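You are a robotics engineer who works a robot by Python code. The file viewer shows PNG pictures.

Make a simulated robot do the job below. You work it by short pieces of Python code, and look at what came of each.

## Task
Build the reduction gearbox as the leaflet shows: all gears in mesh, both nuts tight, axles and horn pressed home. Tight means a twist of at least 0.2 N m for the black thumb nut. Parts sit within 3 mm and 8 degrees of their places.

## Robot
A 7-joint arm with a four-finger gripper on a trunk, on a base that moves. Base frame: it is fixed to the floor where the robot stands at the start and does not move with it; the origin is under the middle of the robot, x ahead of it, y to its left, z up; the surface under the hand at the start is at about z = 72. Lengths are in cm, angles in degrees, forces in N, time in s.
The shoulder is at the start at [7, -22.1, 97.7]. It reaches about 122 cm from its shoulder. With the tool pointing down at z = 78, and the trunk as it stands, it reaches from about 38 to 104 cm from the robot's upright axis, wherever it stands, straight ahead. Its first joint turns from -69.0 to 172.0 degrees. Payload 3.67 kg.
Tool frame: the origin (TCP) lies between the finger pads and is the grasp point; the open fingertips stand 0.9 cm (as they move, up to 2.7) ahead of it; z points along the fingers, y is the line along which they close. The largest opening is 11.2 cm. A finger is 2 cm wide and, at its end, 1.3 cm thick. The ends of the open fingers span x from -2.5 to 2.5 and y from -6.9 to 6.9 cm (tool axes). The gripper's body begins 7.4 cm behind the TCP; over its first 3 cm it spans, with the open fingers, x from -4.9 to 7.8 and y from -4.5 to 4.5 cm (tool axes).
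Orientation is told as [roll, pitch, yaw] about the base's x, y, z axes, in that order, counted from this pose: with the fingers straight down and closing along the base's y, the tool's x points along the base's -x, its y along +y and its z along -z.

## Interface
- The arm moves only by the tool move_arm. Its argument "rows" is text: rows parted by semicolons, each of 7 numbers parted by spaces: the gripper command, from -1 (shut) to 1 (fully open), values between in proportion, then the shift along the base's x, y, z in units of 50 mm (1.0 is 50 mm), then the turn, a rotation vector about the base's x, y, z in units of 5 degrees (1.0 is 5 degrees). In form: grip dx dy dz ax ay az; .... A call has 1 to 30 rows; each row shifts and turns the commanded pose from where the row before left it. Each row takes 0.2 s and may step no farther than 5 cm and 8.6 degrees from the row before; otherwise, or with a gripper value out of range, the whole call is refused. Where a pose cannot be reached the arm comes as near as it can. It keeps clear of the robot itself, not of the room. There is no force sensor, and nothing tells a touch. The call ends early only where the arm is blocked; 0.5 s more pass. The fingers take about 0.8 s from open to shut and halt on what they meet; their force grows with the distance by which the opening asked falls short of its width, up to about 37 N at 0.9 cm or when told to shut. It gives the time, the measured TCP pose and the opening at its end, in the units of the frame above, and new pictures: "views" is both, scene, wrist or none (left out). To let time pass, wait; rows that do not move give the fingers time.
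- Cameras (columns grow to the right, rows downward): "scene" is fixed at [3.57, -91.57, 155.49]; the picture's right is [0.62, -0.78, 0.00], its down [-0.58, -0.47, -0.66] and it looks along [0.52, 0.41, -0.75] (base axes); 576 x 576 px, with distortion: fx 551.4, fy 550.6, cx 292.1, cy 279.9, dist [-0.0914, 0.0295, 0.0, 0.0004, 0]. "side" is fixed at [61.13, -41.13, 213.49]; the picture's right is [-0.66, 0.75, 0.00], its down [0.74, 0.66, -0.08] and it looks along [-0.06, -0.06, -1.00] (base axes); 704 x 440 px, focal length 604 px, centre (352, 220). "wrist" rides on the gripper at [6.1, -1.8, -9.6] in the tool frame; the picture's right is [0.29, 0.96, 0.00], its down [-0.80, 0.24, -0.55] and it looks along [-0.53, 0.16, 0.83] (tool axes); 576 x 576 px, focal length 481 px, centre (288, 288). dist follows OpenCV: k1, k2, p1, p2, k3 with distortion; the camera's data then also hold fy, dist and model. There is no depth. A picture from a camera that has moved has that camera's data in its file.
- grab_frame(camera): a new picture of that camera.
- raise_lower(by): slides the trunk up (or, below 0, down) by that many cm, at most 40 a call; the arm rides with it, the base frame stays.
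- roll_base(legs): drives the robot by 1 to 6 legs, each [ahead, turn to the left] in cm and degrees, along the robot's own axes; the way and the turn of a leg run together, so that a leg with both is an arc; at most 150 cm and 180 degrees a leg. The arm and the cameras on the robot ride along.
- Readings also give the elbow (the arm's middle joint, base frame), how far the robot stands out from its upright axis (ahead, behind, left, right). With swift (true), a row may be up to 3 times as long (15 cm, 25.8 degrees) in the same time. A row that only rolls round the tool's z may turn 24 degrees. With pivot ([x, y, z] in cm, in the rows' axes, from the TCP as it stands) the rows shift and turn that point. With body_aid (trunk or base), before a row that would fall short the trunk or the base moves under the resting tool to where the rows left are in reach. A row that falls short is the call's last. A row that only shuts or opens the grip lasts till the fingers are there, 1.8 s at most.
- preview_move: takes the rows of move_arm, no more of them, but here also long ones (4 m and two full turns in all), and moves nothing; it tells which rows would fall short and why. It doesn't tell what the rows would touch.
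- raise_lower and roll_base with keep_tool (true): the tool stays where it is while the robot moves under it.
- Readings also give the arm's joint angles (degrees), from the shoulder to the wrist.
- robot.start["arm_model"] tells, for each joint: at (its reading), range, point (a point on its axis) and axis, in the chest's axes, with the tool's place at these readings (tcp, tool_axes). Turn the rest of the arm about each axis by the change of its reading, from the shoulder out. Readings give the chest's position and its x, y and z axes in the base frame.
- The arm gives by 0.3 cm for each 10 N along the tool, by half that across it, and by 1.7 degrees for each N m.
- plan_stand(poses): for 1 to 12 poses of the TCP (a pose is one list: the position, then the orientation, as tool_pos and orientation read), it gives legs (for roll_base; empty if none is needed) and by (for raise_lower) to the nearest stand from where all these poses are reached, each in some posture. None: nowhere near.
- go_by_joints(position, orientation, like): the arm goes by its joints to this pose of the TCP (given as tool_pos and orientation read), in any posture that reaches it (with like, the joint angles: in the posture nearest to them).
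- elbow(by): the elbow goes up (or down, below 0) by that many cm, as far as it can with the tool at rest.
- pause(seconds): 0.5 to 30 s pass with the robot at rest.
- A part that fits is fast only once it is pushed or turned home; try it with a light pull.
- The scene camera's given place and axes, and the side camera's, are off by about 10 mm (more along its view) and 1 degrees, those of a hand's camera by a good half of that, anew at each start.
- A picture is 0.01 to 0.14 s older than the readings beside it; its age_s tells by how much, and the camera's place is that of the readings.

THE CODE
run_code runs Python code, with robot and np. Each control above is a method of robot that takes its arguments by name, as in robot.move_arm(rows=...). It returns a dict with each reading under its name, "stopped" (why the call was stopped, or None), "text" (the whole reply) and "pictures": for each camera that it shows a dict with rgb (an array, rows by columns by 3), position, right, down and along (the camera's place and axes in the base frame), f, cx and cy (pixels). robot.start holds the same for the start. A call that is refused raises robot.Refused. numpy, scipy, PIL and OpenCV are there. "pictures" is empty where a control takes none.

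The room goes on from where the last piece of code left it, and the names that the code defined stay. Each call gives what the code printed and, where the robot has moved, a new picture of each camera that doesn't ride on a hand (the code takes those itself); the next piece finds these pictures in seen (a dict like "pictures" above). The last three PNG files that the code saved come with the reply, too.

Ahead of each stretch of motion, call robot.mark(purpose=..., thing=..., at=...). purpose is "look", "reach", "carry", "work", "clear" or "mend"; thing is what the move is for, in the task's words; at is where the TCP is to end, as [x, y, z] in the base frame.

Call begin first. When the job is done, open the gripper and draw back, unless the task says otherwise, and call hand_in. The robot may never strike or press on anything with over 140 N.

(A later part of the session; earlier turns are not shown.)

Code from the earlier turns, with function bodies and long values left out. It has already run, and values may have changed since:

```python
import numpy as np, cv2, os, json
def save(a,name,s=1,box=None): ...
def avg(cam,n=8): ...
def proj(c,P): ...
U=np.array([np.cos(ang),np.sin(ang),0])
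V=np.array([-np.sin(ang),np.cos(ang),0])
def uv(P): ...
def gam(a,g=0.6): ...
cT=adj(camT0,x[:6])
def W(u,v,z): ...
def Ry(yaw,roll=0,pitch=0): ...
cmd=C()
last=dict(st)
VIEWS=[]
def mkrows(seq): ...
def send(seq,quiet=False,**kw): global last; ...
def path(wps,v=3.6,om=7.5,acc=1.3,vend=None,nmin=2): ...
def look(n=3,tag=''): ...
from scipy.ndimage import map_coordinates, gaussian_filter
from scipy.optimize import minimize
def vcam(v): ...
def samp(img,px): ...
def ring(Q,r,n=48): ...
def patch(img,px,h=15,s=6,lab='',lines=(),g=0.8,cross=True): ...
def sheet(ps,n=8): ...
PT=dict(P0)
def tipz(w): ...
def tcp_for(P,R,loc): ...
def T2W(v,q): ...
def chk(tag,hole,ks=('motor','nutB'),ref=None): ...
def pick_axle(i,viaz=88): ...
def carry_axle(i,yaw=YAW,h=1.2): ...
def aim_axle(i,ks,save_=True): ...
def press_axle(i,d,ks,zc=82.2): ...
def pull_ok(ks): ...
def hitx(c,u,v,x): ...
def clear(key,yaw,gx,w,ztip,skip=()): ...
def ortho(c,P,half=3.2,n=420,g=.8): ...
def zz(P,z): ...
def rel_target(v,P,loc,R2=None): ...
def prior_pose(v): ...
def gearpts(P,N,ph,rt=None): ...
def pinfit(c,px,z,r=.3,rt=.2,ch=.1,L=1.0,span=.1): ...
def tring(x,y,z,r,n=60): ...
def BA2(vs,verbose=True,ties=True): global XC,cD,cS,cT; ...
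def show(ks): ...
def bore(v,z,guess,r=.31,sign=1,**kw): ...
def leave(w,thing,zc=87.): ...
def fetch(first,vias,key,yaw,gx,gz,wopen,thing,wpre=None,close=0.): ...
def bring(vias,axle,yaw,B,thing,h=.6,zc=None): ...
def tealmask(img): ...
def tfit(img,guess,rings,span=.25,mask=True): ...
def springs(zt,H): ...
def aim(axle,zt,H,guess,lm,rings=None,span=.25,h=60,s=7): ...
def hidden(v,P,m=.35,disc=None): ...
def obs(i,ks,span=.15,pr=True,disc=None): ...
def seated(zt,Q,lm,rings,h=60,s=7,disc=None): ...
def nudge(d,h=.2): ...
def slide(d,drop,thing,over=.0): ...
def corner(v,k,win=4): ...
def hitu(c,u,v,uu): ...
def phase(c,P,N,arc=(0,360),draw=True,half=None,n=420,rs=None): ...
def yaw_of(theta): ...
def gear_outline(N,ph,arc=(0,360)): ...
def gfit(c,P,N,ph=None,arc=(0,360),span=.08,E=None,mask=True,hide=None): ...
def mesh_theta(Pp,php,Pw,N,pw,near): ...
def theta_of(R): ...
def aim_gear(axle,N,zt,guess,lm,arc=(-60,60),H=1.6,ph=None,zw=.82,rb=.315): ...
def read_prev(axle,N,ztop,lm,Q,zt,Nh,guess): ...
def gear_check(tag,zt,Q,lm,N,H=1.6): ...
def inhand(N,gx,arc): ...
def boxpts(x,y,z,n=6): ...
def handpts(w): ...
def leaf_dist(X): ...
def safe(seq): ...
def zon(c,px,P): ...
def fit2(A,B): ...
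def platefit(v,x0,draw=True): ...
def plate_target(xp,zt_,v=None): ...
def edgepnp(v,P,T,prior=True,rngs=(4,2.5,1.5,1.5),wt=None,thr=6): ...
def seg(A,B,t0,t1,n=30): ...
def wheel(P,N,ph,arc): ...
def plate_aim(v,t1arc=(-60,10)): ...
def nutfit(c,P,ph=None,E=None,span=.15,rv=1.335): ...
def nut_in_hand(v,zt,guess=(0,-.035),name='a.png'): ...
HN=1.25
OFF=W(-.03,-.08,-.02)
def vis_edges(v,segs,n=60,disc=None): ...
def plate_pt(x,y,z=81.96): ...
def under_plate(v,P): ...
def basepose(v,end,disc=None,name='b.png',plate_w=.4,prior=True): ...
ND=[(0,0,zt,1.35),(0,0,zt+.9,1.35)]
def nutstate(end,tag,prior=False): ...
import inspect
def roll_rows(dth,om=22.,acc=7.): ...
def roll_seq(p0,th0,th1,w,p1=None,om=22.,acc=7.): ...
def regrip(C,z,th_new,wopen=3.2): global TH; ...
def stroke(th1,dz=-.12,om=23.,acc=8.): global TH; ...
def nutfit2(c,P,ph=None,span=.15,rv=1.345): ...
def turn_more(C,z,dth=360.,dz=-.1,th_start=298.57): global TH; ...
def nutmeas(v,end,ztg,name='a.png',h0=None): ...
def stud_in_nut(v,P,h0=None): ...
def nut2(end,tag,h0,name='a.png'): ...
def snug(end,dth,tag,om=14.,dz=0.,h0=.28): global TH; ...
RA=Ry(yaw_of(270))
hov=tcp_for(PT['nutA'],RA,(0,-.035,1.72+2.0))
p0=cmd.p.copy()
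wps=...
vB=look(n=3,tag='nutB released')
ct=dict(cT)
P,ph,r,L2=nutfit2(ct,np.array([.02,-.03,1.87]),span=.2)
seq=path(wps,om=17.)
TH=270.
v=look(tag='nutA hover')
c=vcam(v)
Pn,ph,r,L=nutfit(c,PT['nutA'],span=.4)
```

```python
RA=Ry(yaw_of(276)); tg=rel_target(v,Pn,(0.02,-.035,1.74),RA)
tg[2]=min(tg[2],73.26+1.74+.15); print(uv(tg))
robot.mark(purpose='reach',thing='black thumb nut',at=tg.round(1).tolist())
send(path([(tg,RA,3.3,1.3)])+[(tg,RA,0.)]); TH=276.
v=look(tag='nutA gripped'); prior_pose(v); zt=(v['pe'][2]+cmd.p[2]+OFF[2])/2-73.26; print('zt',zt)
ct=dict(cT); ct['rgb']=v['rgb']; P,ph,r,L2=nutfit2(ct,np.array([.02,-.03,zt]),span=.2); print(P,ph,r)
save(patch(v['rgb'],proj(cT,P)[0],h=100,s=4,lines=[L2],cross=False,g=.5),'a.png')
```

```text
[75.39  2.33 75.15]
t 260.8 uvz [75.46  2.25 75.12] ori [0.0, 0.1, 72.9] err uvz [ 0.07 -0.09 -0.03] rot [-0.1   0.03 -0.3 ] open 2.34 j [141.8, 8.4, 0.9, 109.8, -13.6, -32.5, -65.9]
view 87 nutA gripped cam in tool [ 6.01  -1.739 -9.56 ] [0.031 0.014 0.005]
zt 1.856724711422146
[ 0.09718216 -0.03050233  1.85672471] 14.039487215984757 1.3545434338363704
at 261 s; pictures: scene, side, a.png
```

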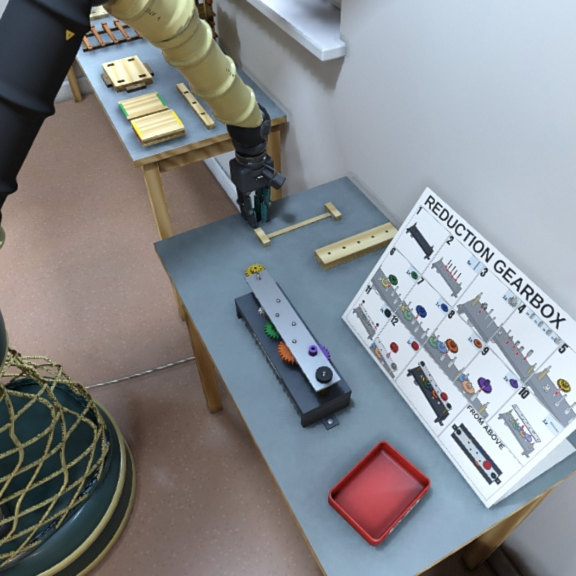

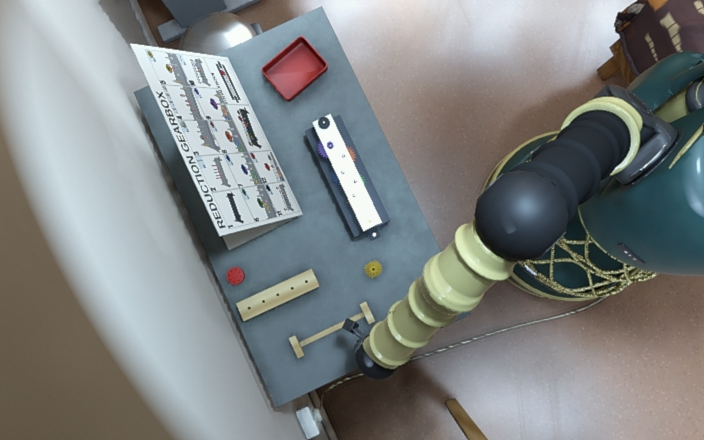

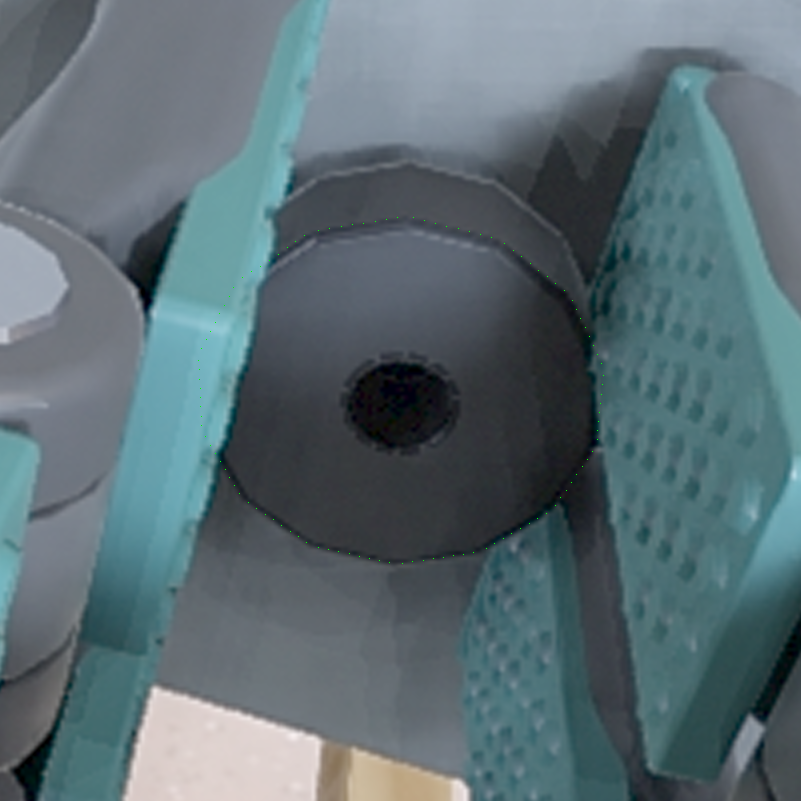

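```python
zt=1.95; Q=np.array([.03,-.03,zt]); TH=320.; RA=Ry(yaw_of(TH))
hov=tcp_for(PT['studA']+[0,0,HN+.55],RA,Q); print(uv(hov))
robot.mark(purpose='carry',thing='black thumb nut',at=(hov-[0,0,1.6]).round(1).tolist())
p0=cmd.p.copy()
seq=path([(p0+[0,0,3.5],cmd.R,0.,2.4),(W(70.5,-9,86.5),Ry(yaw_of(298)),0.),(hov+W(.6,1.6,1.0),Ry(yaw_of(317)),0.),(hov,RA,0.,1.5)])
safe(seq); send(seq)
print(last["joints allow a turn about the tool's z of"])
v=look(n=5,tag='nutA over stud'); basepose(v,'A',ND)
ct=dict(cT); ct['rgb']=v['rgb']; P,ph,r,L2=nutfit2(ct,np.array([.02,-.03,zt]),span=.2); print(P,ph,r)
print('nut off stud',uv(T2W(v,P)-PT['studA']))
```

```text
[ 64.53 -22.6   87.25]
clearance: leaflet 16.6, wall 23.6
t 263.8 uvz [ 64.43 -22.67  87.38] ori [-0.2, -0.2, 116.9] err uvz [-0.1  -0.08  0.13] rot [ 0.27 -0.09 -0.3 ] open 2.34 j [169.3, 17.1, -22.7, 127.3, -18.3, -37.3, -128.2]
[160.0, -40.0]
view 88 nutA over stud cam in tool [ 6.082 -1.831 -9.585] [ 0.172  0.129 -0.065]
pose err uvz [-0.13 -0.11  0.  ] rot [ 0.21  0.05 -0.22] edges 56 med 0.37 pts 
[ 0.02181995 -0.01664586  1.95      ] 12.022484365935004 1.3640224072425062
nut off stud [-0.12 -0.03  1.82]
at 264 s; pictures: scene, side, b.png
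```

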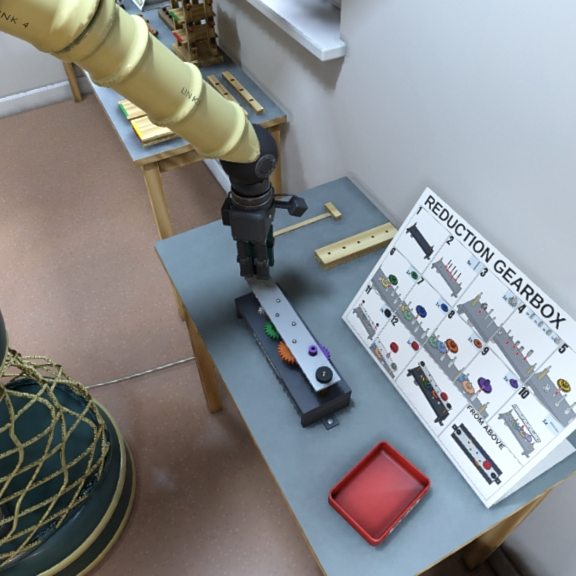

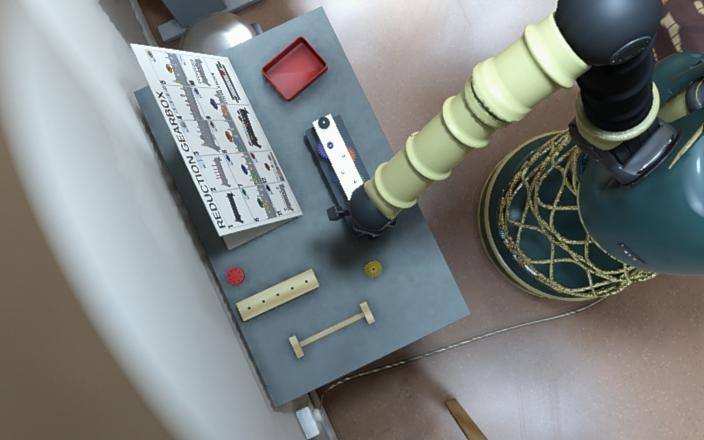

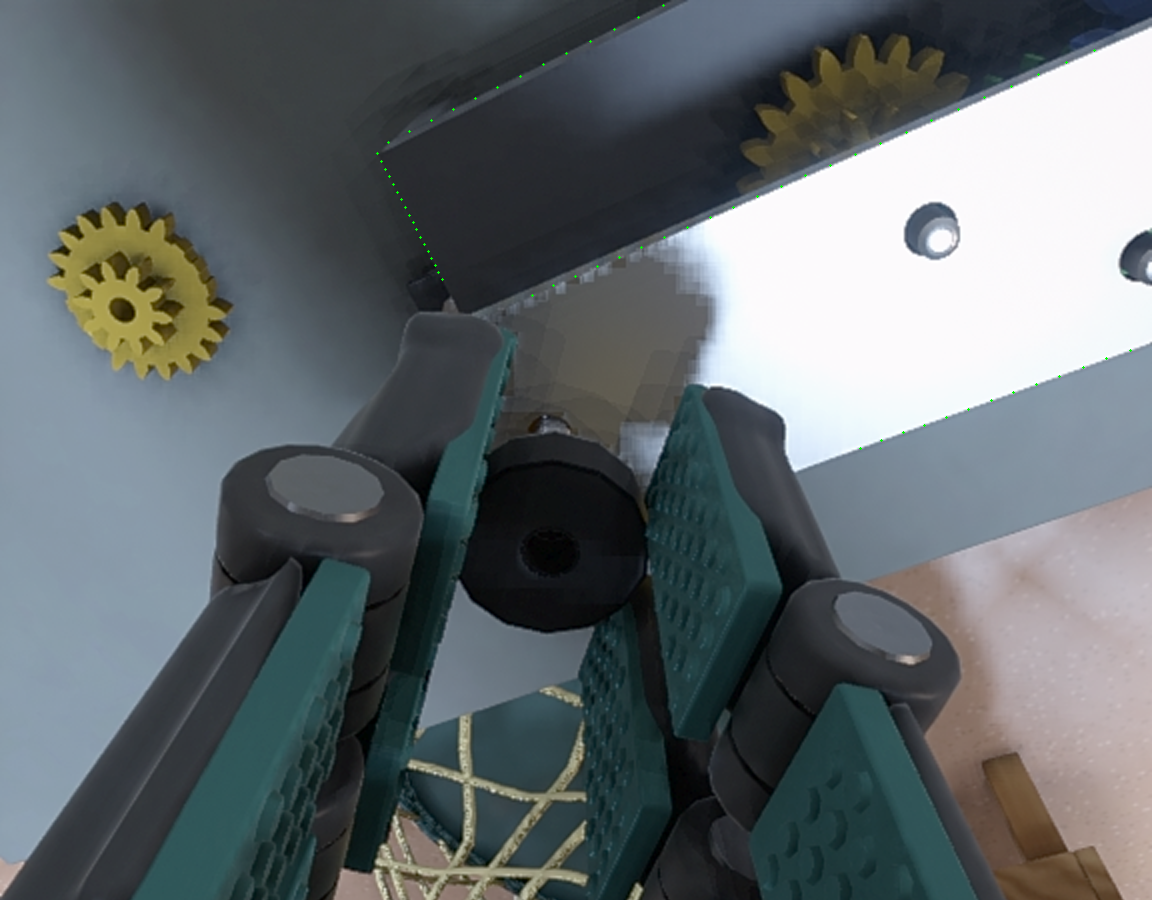

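```python
c=vcam(v)
px=proj(c,PT['t1'])[0]; 
ims=[patch(v['rgb'],px,h=25,s=8,lines=[proj(c,ring(zz(PT['t1'],81.96),.33)) if False else []] if False else (),g=1.3)]
b=np.linspace(0,2*np.pi,40); Bn=np.outer(np.cos(b),U)+np.outer(np.sin(b),V)
ims=[patch(v['rgb'],px,h=25,s=8,lines=[proj(c,PT['t1']+.15*Bn)],g=1.3),patch(v['rgb'],proj(c,zz(PT['studA'],81.96))[0],h=25,s=8,lines=[proj(c,zz(PT['studA'],81.96)+.3*Bn)],g=.6)]
save(sheet(ims),'a.png')
tg=rel_target(v,zz(PT['studA'],83.64),P); print(uv(tg),uv(cmd.p))
s1=path([(zz(tg,cmd.p[2]-.35),RA,0.,.8),(tg-[0,0,.15],RA,0.,.6)])
for th1 in (-40,20,80,140):
    s2=roll_seq(s1[-1][0],320.,th1,0.,s1[-1][0]+[0,0,-.05],om=23.,acc=8.)
    print(th1,len(s1+s2),robot.preview_move(rows=mkrows(s1+s2))['text'][:500])
```

```text
[ 64.65 -22.56  85.59] [ 64.53 -22.6   87.25]
-40 22 every row is in reach
20 19 every row is in reach
80 17 every row is in reach
140 14 every row is in reach
at 264 s; pictures: scene, side, a.png
```

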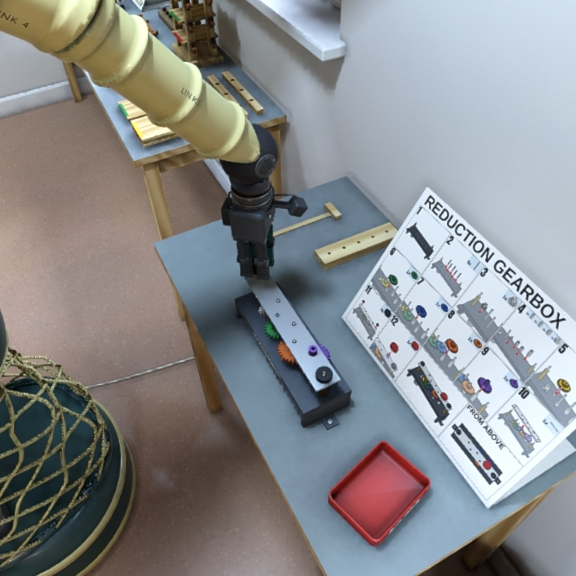

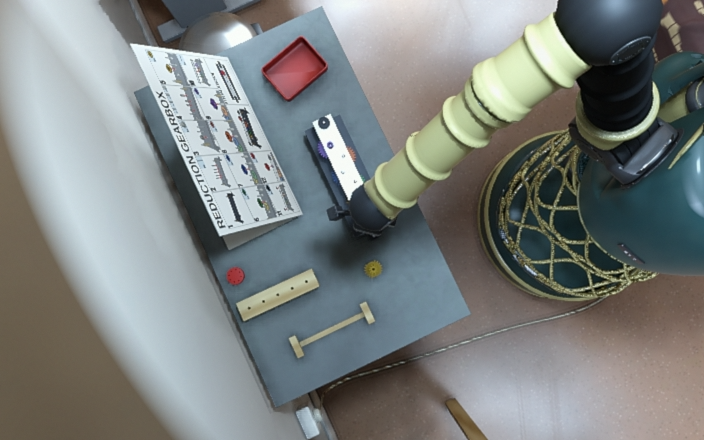

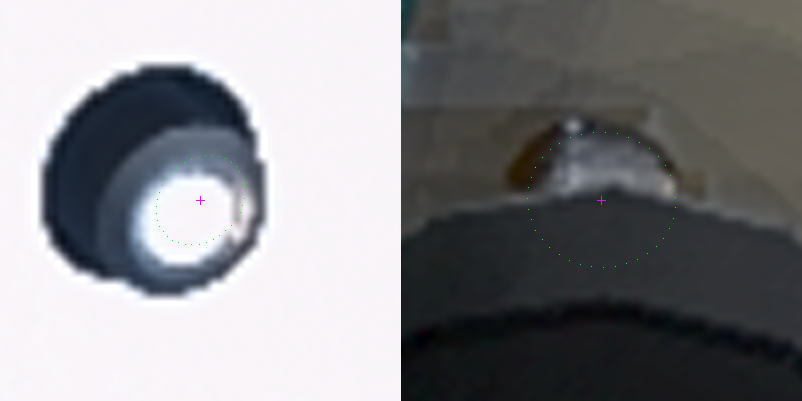

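```python
pe0=v['pe'].copy(); offs=[]
for pw,pr in ((.02,True),(.02,False),(.4,False),(.4,True)):
    basepose(v,'A',ND,name=None,plate_w=pw,prior=pr); o=uv(T2W(v,P)-PT['studA']); offs.append(o); print(o, (proj(vcam(v),PT['t1'])[0]-px).round(1))
```

```text
pose err uvz [-0.15 -0.13  0.06] rot [ 0.18 -0.06 -0.24] edges 42 med 0.82 pts 
[-0.13 -0.05  1.88] [-1.4 -0.6]
pose err uvz [-0.16 -0.16  0.11] rot [ 0.23 -0.17 -0.29] edges 18 med 0.24 pts 
[-0.14 -0.07  1.93] [-2.6 -1. ]
pose err uvz [-0.15 -0.13  0.  ] rot [ 0.26 -0.11 -0.26] edges 54 med 0.49 pts 
[-0.13 -0.05  1.82] [-0.3 -0. ]
pose err uvz [-0.13 -0.11  0.01] rot [ 0.21  0.04 -0.22] edges 55 med 0.37 pts 
[-0.12 -0.03  1.83] [-0.   0.1]
at 264 s; pictures: none, as the robot has not moved
```

```python
tg=cmd.p+W(.125,.05,0); tg[2]=83.64+zt-.03
robot.mark(purpose='carry',thing='black thumb nut',at=(tg-[0,0,.2]).round(1).tolist())
send(path([(zz(tg,cmd.p[2]-.35),RA,0.,.8),(tg-[0,0,.2],RA,0.,.55)]))
v=look(n=5,tag='nutA on thread'); basepose(v,'A',ND,prior=False); nutmeas(v,'A',zt,'a.png',-.16)
print('nut top by pose',uv(T2W(v,v['nut'][0])),uv(PT['studA']))
```

```text
t 264.9 uvz [ 64.42 -22.6   85.5 ] ori [-0.1, -0.2, 116.7] err uvz [-0.23 -0.06  0.14] rot [ 0.22  0.   -0.5 ] open 2.34 j [167.4, 17.6, -22.6, 127.7, -18.9, -35.2, -127.5]
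view 89 nutA on thread cam in tool [ 6.124 -1.867 -9.698] [ 0.124  0.124 -0.111]
pose err uvz [-0.27 -0.08  0.06] rot [ 0.22  0.03 -0.44] edges 44 med 0.62 pts 
tip over nut top -0.139 side 0.010 r 0.203 | nut top 83.616 | in tool [ 0.014 -0.027  1.95 ] r 1.353 phase 13.5 | theta 319.56 cmd 320.00 read 319.50
nut top by pose [ 64.4  -22.61  83.47] [ 64.54 -22.67  83.48]
at 265 s; pictures: scene, side, b.png, a.png
```

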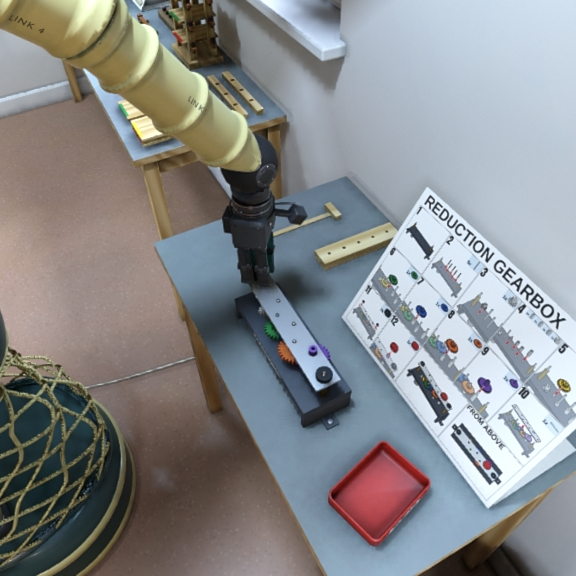

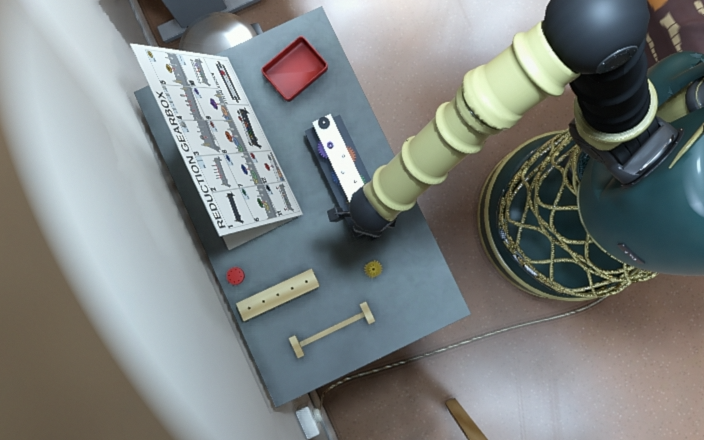

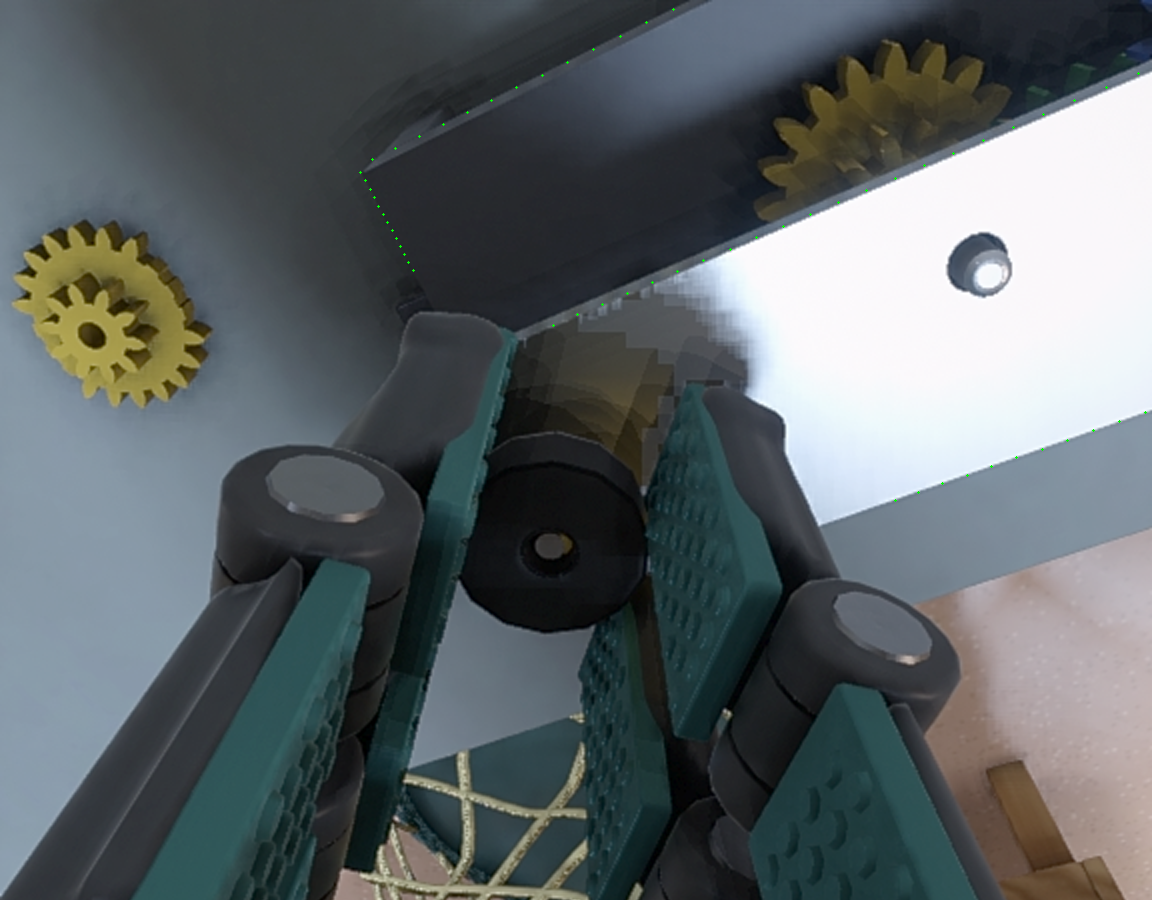

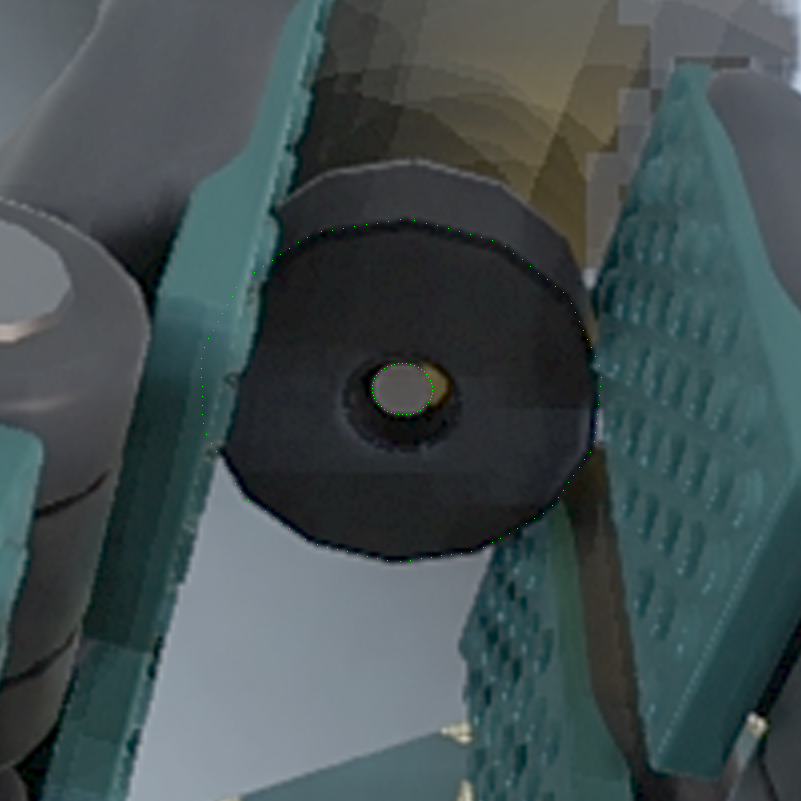

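```python
CA=W(64.55,-22.56,0)
pa=zz(CA,cmd.p[2]-.15)
seq=[(pa,Ry(yaw_of(317.)),0.)]+roll_seq(pa,317.,-40.,0.,pa-[0,0,.04],om=23.,acc=8.); TH=-40.
robot.mark(purpose='work',thing='black thumb nut',at=seq[-1][0].round(1).tolist())
send(seq); print(last["joints allow a turn about the tool's z of"],last['elbow'])
v=nut2('A','nutA stroke 1',-.05)
```

```text
t 269.4 uvz [ 64.41 -22.65  85.4 ] ori [0.0, 0.0, 117.1] err uvz [-0.14 -0.09  0.23] rot [ 0.   0.  -0.1] open 2.27 j [146.6, -14.2, -44.9, 127.7, 47.3, -46.4, 170.4]
[0.0, -360.0] [37.38, -12.21, 138.88]
view 90 nutA stroke 1 cam in tool [ 6.178 -2.085 -9.71 ] [0.01  0.001 0.043]
pose err uvz [-0.05 -0.11  0.32] rot [-0.04 -0.02 -0.16] edges 47 med 0.37 pts 
tip over nut top -0.043 side -0.008 r 0.203 | nut top 83.520 | in tool [-0.013 -0.008  1.961] r 1.363 phase 12.0 | theta 319.84 cmd 320.00 read 319.90
at 269 s; pictures: scene, side, a.png
```

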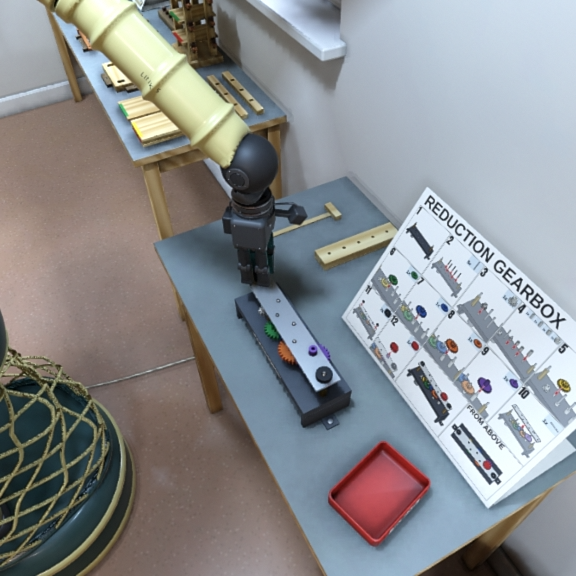

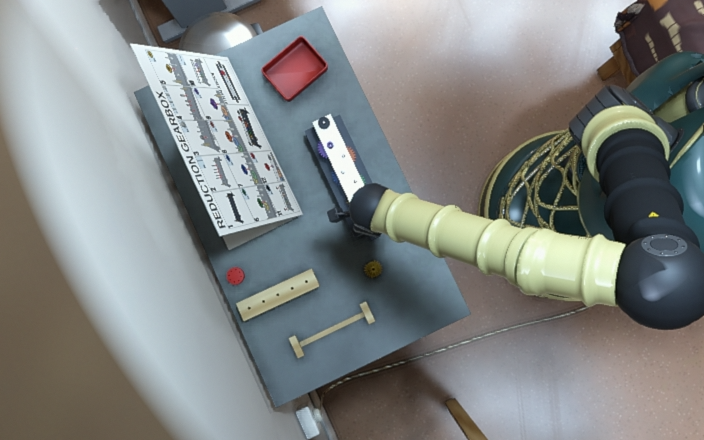

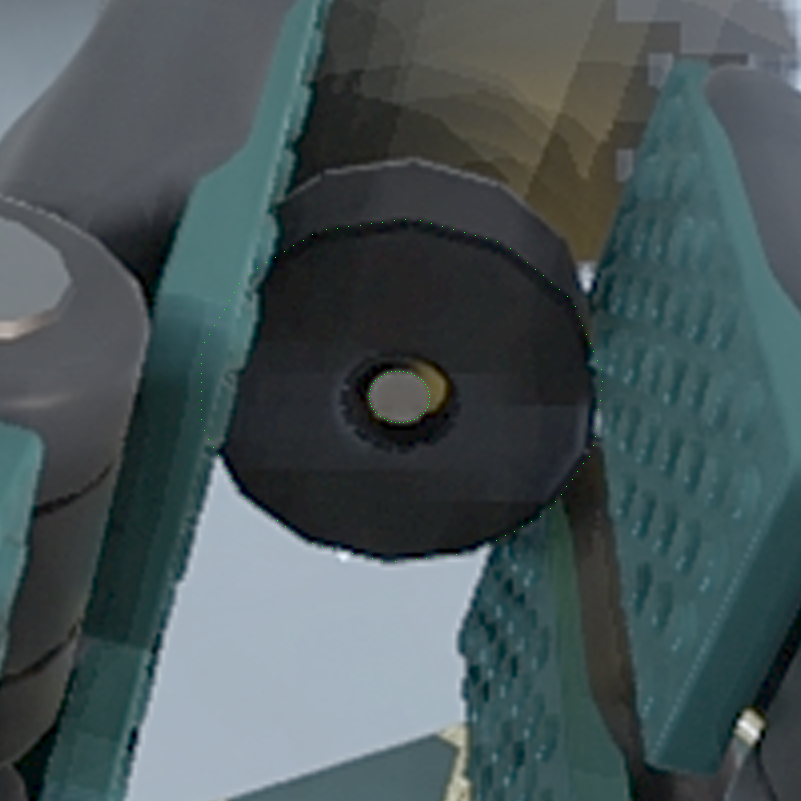

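```python
turn_more(CA,85.28,th_start=332.); print(last["joints allow a turn about the tool's z of"])
v=nut2('A','nutA stroke 2',.057,name='b.png')
if not last['stopped'] and abs(v['nut'][3][0]-.057)<.03:
    turn_more(CA,85.2,th_start=332.); v=nut2('A','nutA stroke 3',.157)
```

```text
t 278.4 uvz [ 64.62 -22.69  85.22] ori [0.1, -0.1, 128.9] err uvz [ 0.07 -0.13  0.04] rot [ 0.01  0.14 -0.3 ] open 2.27 j [146.0, -14.4, -45.1, 127.8, 48.1, -46.6, 157.8]
[0.0, -360.0]
view 91 nutA stroke 2 cam in tool [ 5.909 -1.961 -9.514] [-0.014 -0.052  0.023]
pose err uvz [-0.04 -0.13  0.04] rot [-0.01  0.14 -0.31] edges 51 med 0.38 pts 
tip over nut top 0.051 side -0.011 r 0.203 | nut top 83.425 | in tool [-3.400e-02  1.000e-03  1.797e+00] r 1.365 phase 1.1 | theta 331.69 cmd 332.00 read 331.70
t 287.4 uvz [ 64.63 -22.69  85.18] ori [0.2, 0.0, 128.9] err uvz [ 0.08 -0.13  0.08] rot [-0.13  0.16 -0.3 ] open 2.29 j [146.1, -14.4, -45.1, 127.8, 48.0, -46.5, 158.0]
view 92 nutA stroke 3 cam in tool [ 5.905 -1.935 -9.517] [ 0.038 -0.072  0.064]
pose err uvz [-0.04 -0.12  0.08] rot [-0.13  0.14 -0.34] edges 52 med 0.35 pts 
tip over nut top 0.163 side -0.008 r 0.203 | nut top 83.313 | in tool [-3.100e-02 -1.000e-03  1.861e+00] r 1.367 phase 0.8 | theta 331.66 cmd 332.00 read 331.70
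at 287 s; pictures: scene, side, b.png, a.png
```

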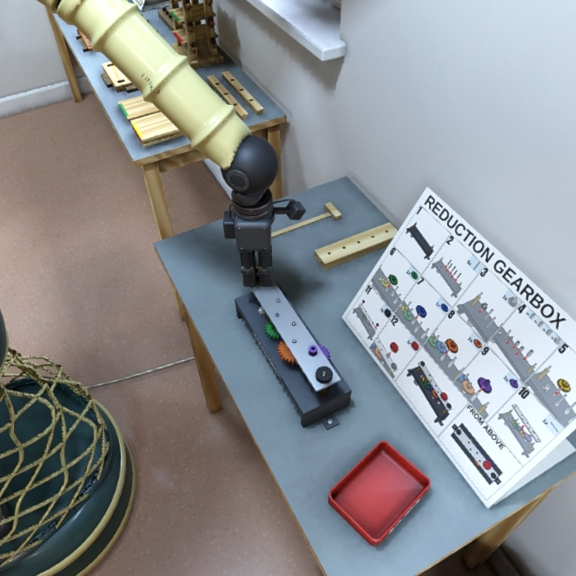

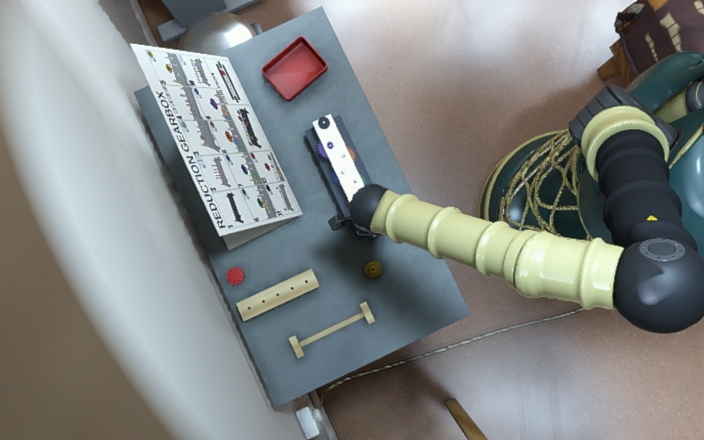

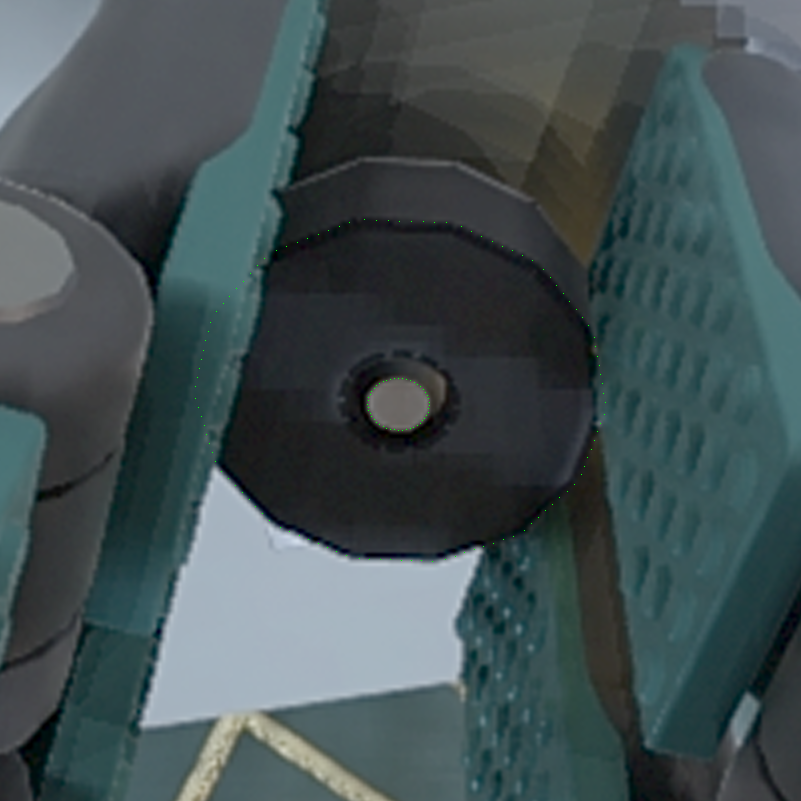

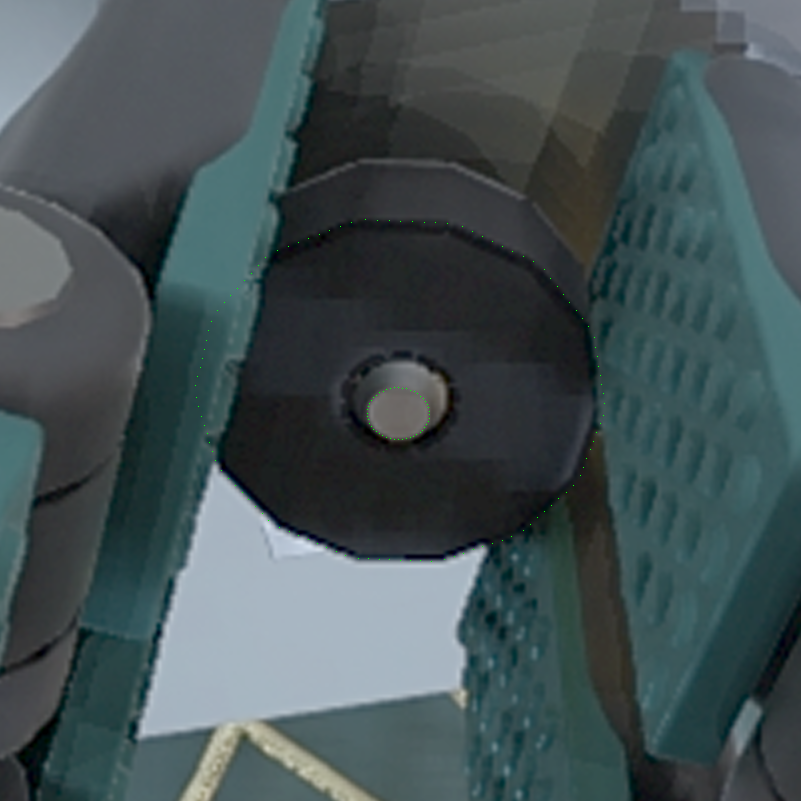

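```python
turn_more(CA,85.12,th_start=332.); v=nut2('A','nutA stroke 4',.26)
```

```text
t 296.6 uvz [ 64.63 -22.64  85.01] ori [0.0, -0.1, 129.0] err uvz [ 0.08 -0.08 -0.01] rot [ 0.08  0.06 -0.2 ] open 2.29 j [146.4, -13.9, -44.6, 127.9, 47.7, -45.9, 158.3]
view 93 nutA stroke 4 cam in tool [ 5.994 -1.798 -9.64 ] [-0.008  0.125  0.152]
pose err uvz [-0.03 -0.14  0.06] rot [-0.02  0.01 -0.3 ] edges 47 med 0.24 pts 
tip over nut top 0.259 side -0.006 r 0.203 | nut top 83.218 | in tool [-0.047 -0.007  1.868] r 1.366 phase 0.2 | theta 331.70 cmd 332.00 read 331.80
at 297 s; pictures: scene, side, a.png
```

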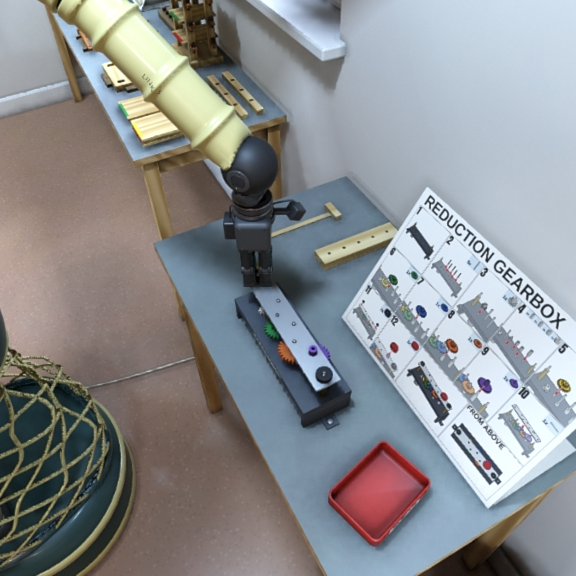

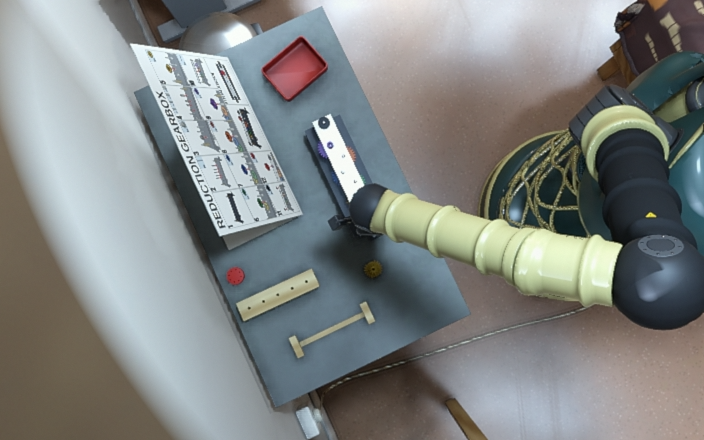

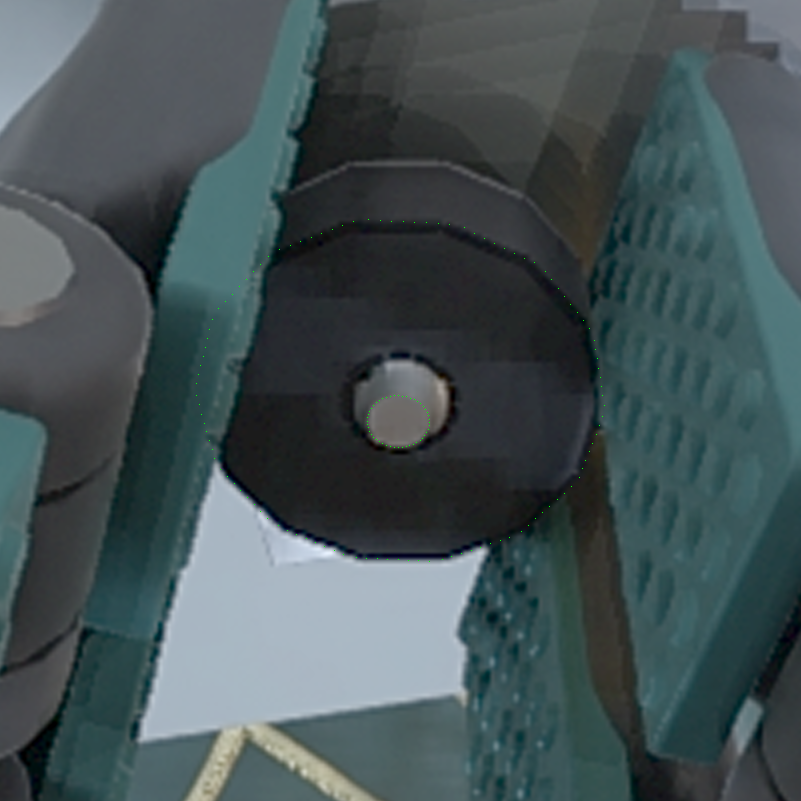

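```python
seq=regrip(CA,85.06,TH+12*360/14)
robot.mark(purpose='work',thing='black thumb nut',at=seq[-1][0].round(1).tolist())
send(seq,quiet=True)
v=snug('A',145,'nutA snug 1',om=15.,dz=-.03)
```

```text
t 303.7 uvz [ 64.44 -22.7   85.06] ori [0.2, -0.2, -67.1] err uvz [-0.11 -0.14  0.03] rot [-0.11 -0.26  0.13] open 2.34 j [155.6, -3.3, -35.1, 128.1, 28.3, -36.3, 11.9]
view 94 nutA snug 1 cam in tool [ 6.11  -1.713 -9.647] [ 0.109 -0.052  0.033]
pose err uvz [ 0.02 -0.11  0.06] rot [-0.16 -0.23  0.2 ] edges 68 med 0.14 pts 
tip over nut top 0.283 side 0.010 r 0.203 | nut top 83.194 | in tool [-0.029 -0.022  1.897] r 1.362 phase 5.2 | theta 135.77 cmd 135.57 read 135.70
lag 0.20
at 304 s; pictures: scene, side, a.png
```

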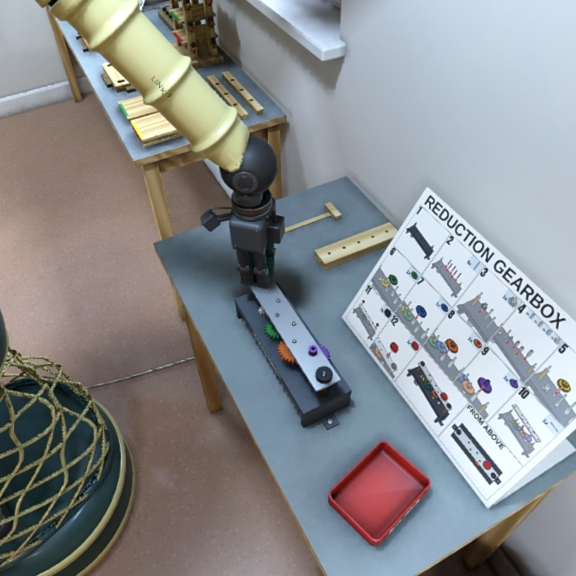

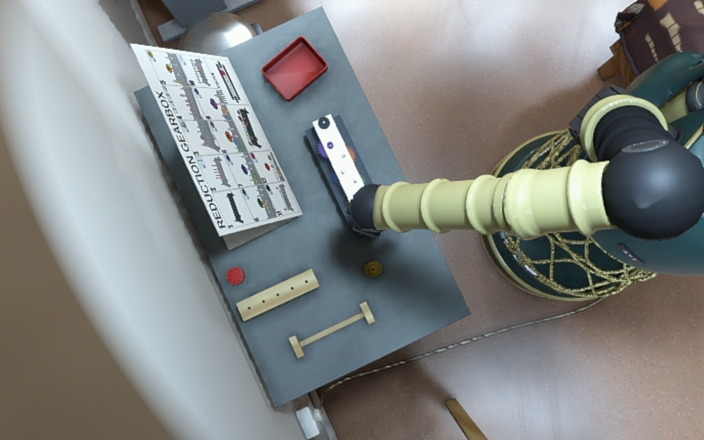

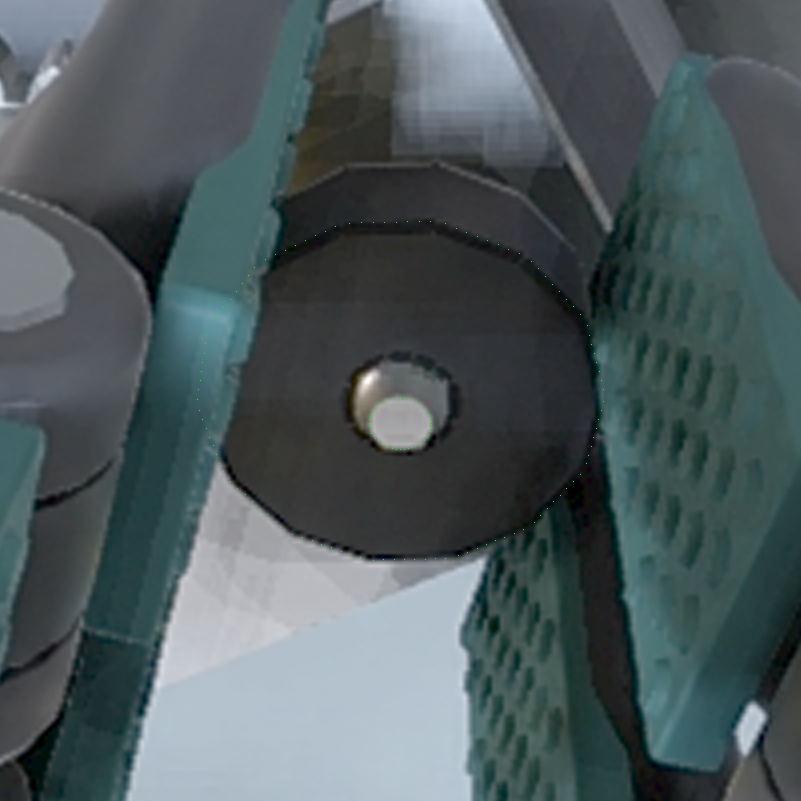

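```python
v=snug('A',36,'nutA snug 2',om=6.)
```

```text
t 305.3 uvz [ 64.45 -22.71  85.05] ori [0.3, 0.0, -102.7] err uvz [-0.1  -0.15  0.02] rot [-0.07 -0.29  0.53] open 2.34 j [150.3, -9.9, -40.7, 128.0, 41.3, -41.6, 35.7]
view 95 nutA snug 2 cam in tool [ 6.099 -1.724 -9.619] [0.106 0.008 0.073]
pose err uvz [-0.01 -0.14 -0.05] rot [-0.05 -0.27  0.49] edges 68 med 0.13 pts 
tip over nut top 0.265 side 0.004 r 0.203 | nut top 83.211 | in tool [ 0.037 -0.027  1.787] r 1.345 phase 10.7 | theta 100.06 cmd 99.57 read 100.10
lag 0.49
at 305 s; pictures: scene, side, a.png
```

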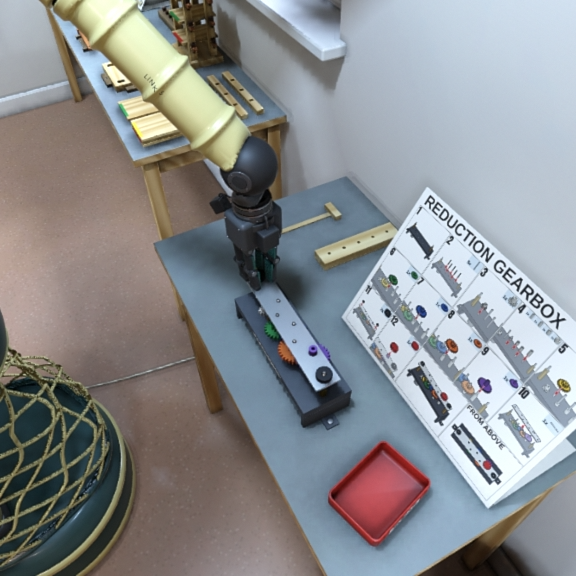

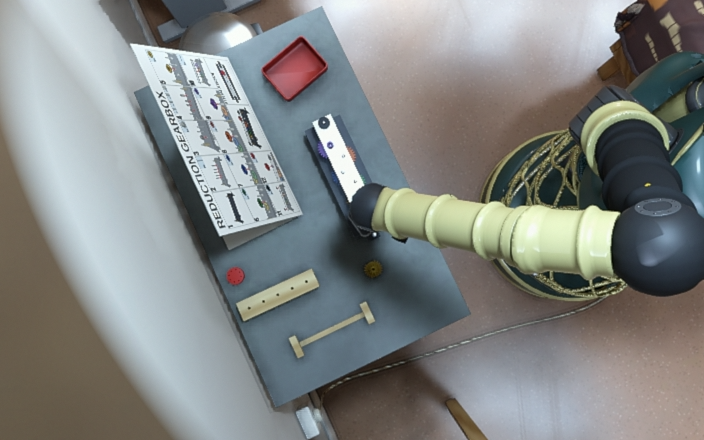

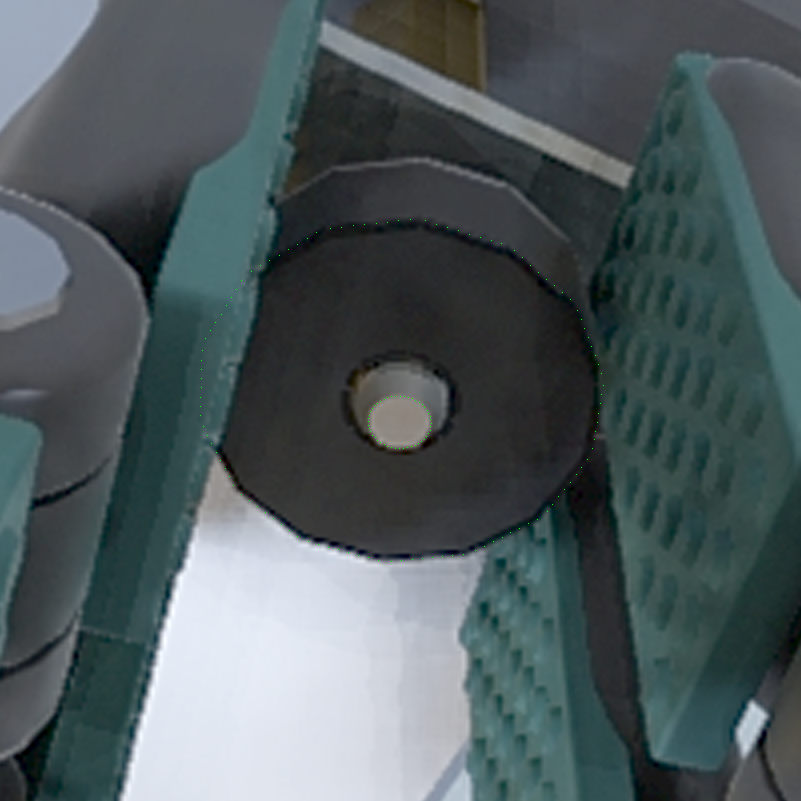

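```python
v=snug('A',14,'nutA snug 3',om=5.)
```

```text
t 306.2 uvz [ 64.46 -22.72  85.06] ori [0.2, 0.2, -116.2] err uvz [-0.09 -0.16  0.03] rot [ 0.09 -0.27  1.03] open 2.44 j [148.3, -12.0, -42.8, 127.9, 44.9, -43.9, 45.8]
view 96 nutA snug 3 cam in tool [ 6.114 -1.766 -9.595] [0.227 0.043 0.082]
pose err uvz [ 0.01 -0.15  0.01] rot [ 0.16 -0.19  0.98] edges 66 med 0.11 pts 
tip over nut top 0.261 side 0.001 r 0.203 | nut top 83.216 | in tool [ 0.007 -0.021  1.841] r 1.354 phase 19.0 | theta 86.55 cmd 85.57 read 86.60
lag 0.98
at 306 s; pictures: scene, side, a.png
```

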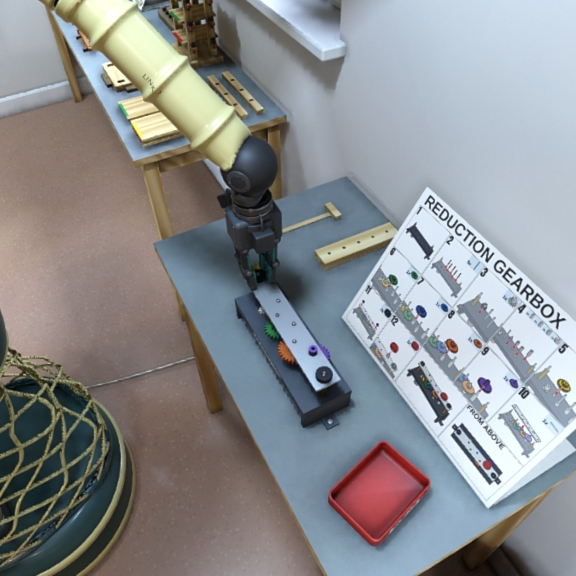

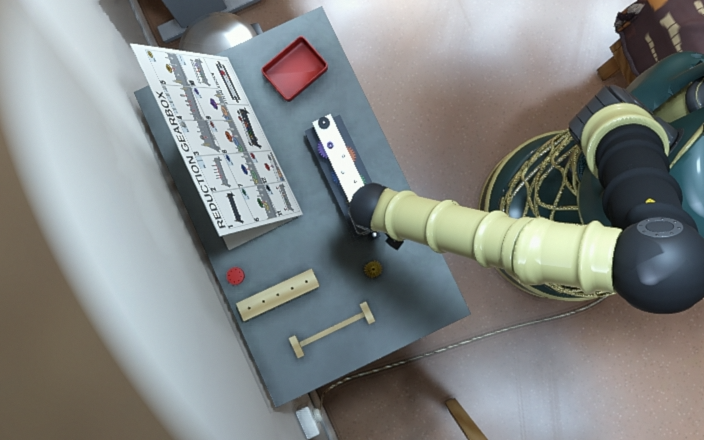

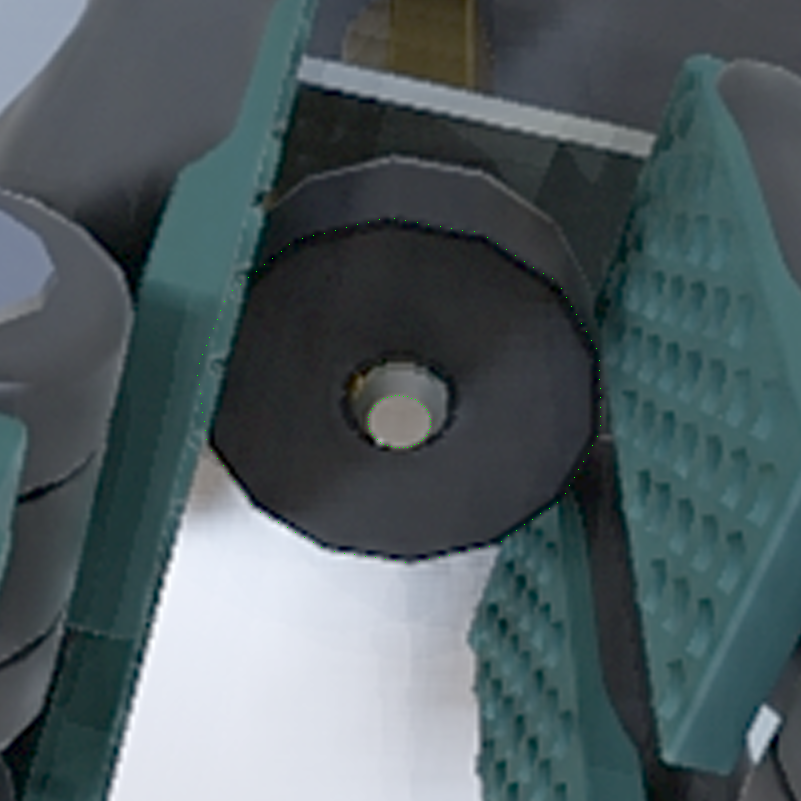

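```python
print({k:uv(PT[k]) for k in PT if 'horn' in k or k in('h5','t5')})
PH=W(97.74,-25.04,73.09)
for th in (0,60,75,90,105,120,150,180,200):
    R=Ry(yaw_of(th)); print(th,end=' '); safe([(tcp_for(PH,R,(0,-.035,1.7)),R,5.0)])
# earlier wrist pictures that show the horn
c_=[]
for i,vv in enumerate(VIEWS):
    try: c=vcam(vv) if 'pe' in vv else vv['cam']
    except Exception as e: continue
    d=PH-c['position']; 
    if d@c['along']<=0: continue
    px=proj(c,PH)[0]
    if 10<px[0]<566 and 10<px[1]<566: c_.append((np.linalg.norm(d),i,px,c))
c_.sort(key=lambda t:t[0]); print([(round(t[0]),t[1]) for t in c_])
ims=[patch(VIEWS[t[1]]['rgb'],t[2],h=45,s=4,lab=str(t[1]),cross=False) for t in c_[:8]]
save(sheet(ims,4),'a.png')
sc=avg('scene',6); save(cv2.resize(gam(sc['rgb'],.9)[300:420,340:460],None,fx=8,fy=8,interpolation=cv2.INTER_CUBIC),'b.png')
```

```text
{'h5': array([ 65.23, -41.33,  77.09]), 'horn': array([ 97.76, -25.04,  73.1 ]), 't5': array([ 65.23, -41.34,  82.42])}
0 clearance: leaflet 1.1, wall -1.6
60 clearance: leaflet 1.3, wall -0.1
75 clearance: leaflet 1.3, wall 0.6
90 clearance: leaflet 0.9, wall 1.5
105 clearance: leaflet 0.0, wall 0.6
120 clearance: leaflet 0.9, wall -0.1
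150 clearance: leaflet 1.3, wall -0.3
180 clearance: leaflet 1.2, wall 1.3
200 clearance: leaflet 0.0, wall 0.1
[(18, 53), (25, 43), (26, 4), (30, 3), (36, 2), (42, 1), (44, 44), (44, 35), (45, 47), (45, 94), (45, 51), (45, 34), (45, 24), (47, 41), (47, 58), (48, 31), (49, 27), (49, 48), (51, 38), (51, 0)]
at 306 s; pictures: a.png, b.png
```

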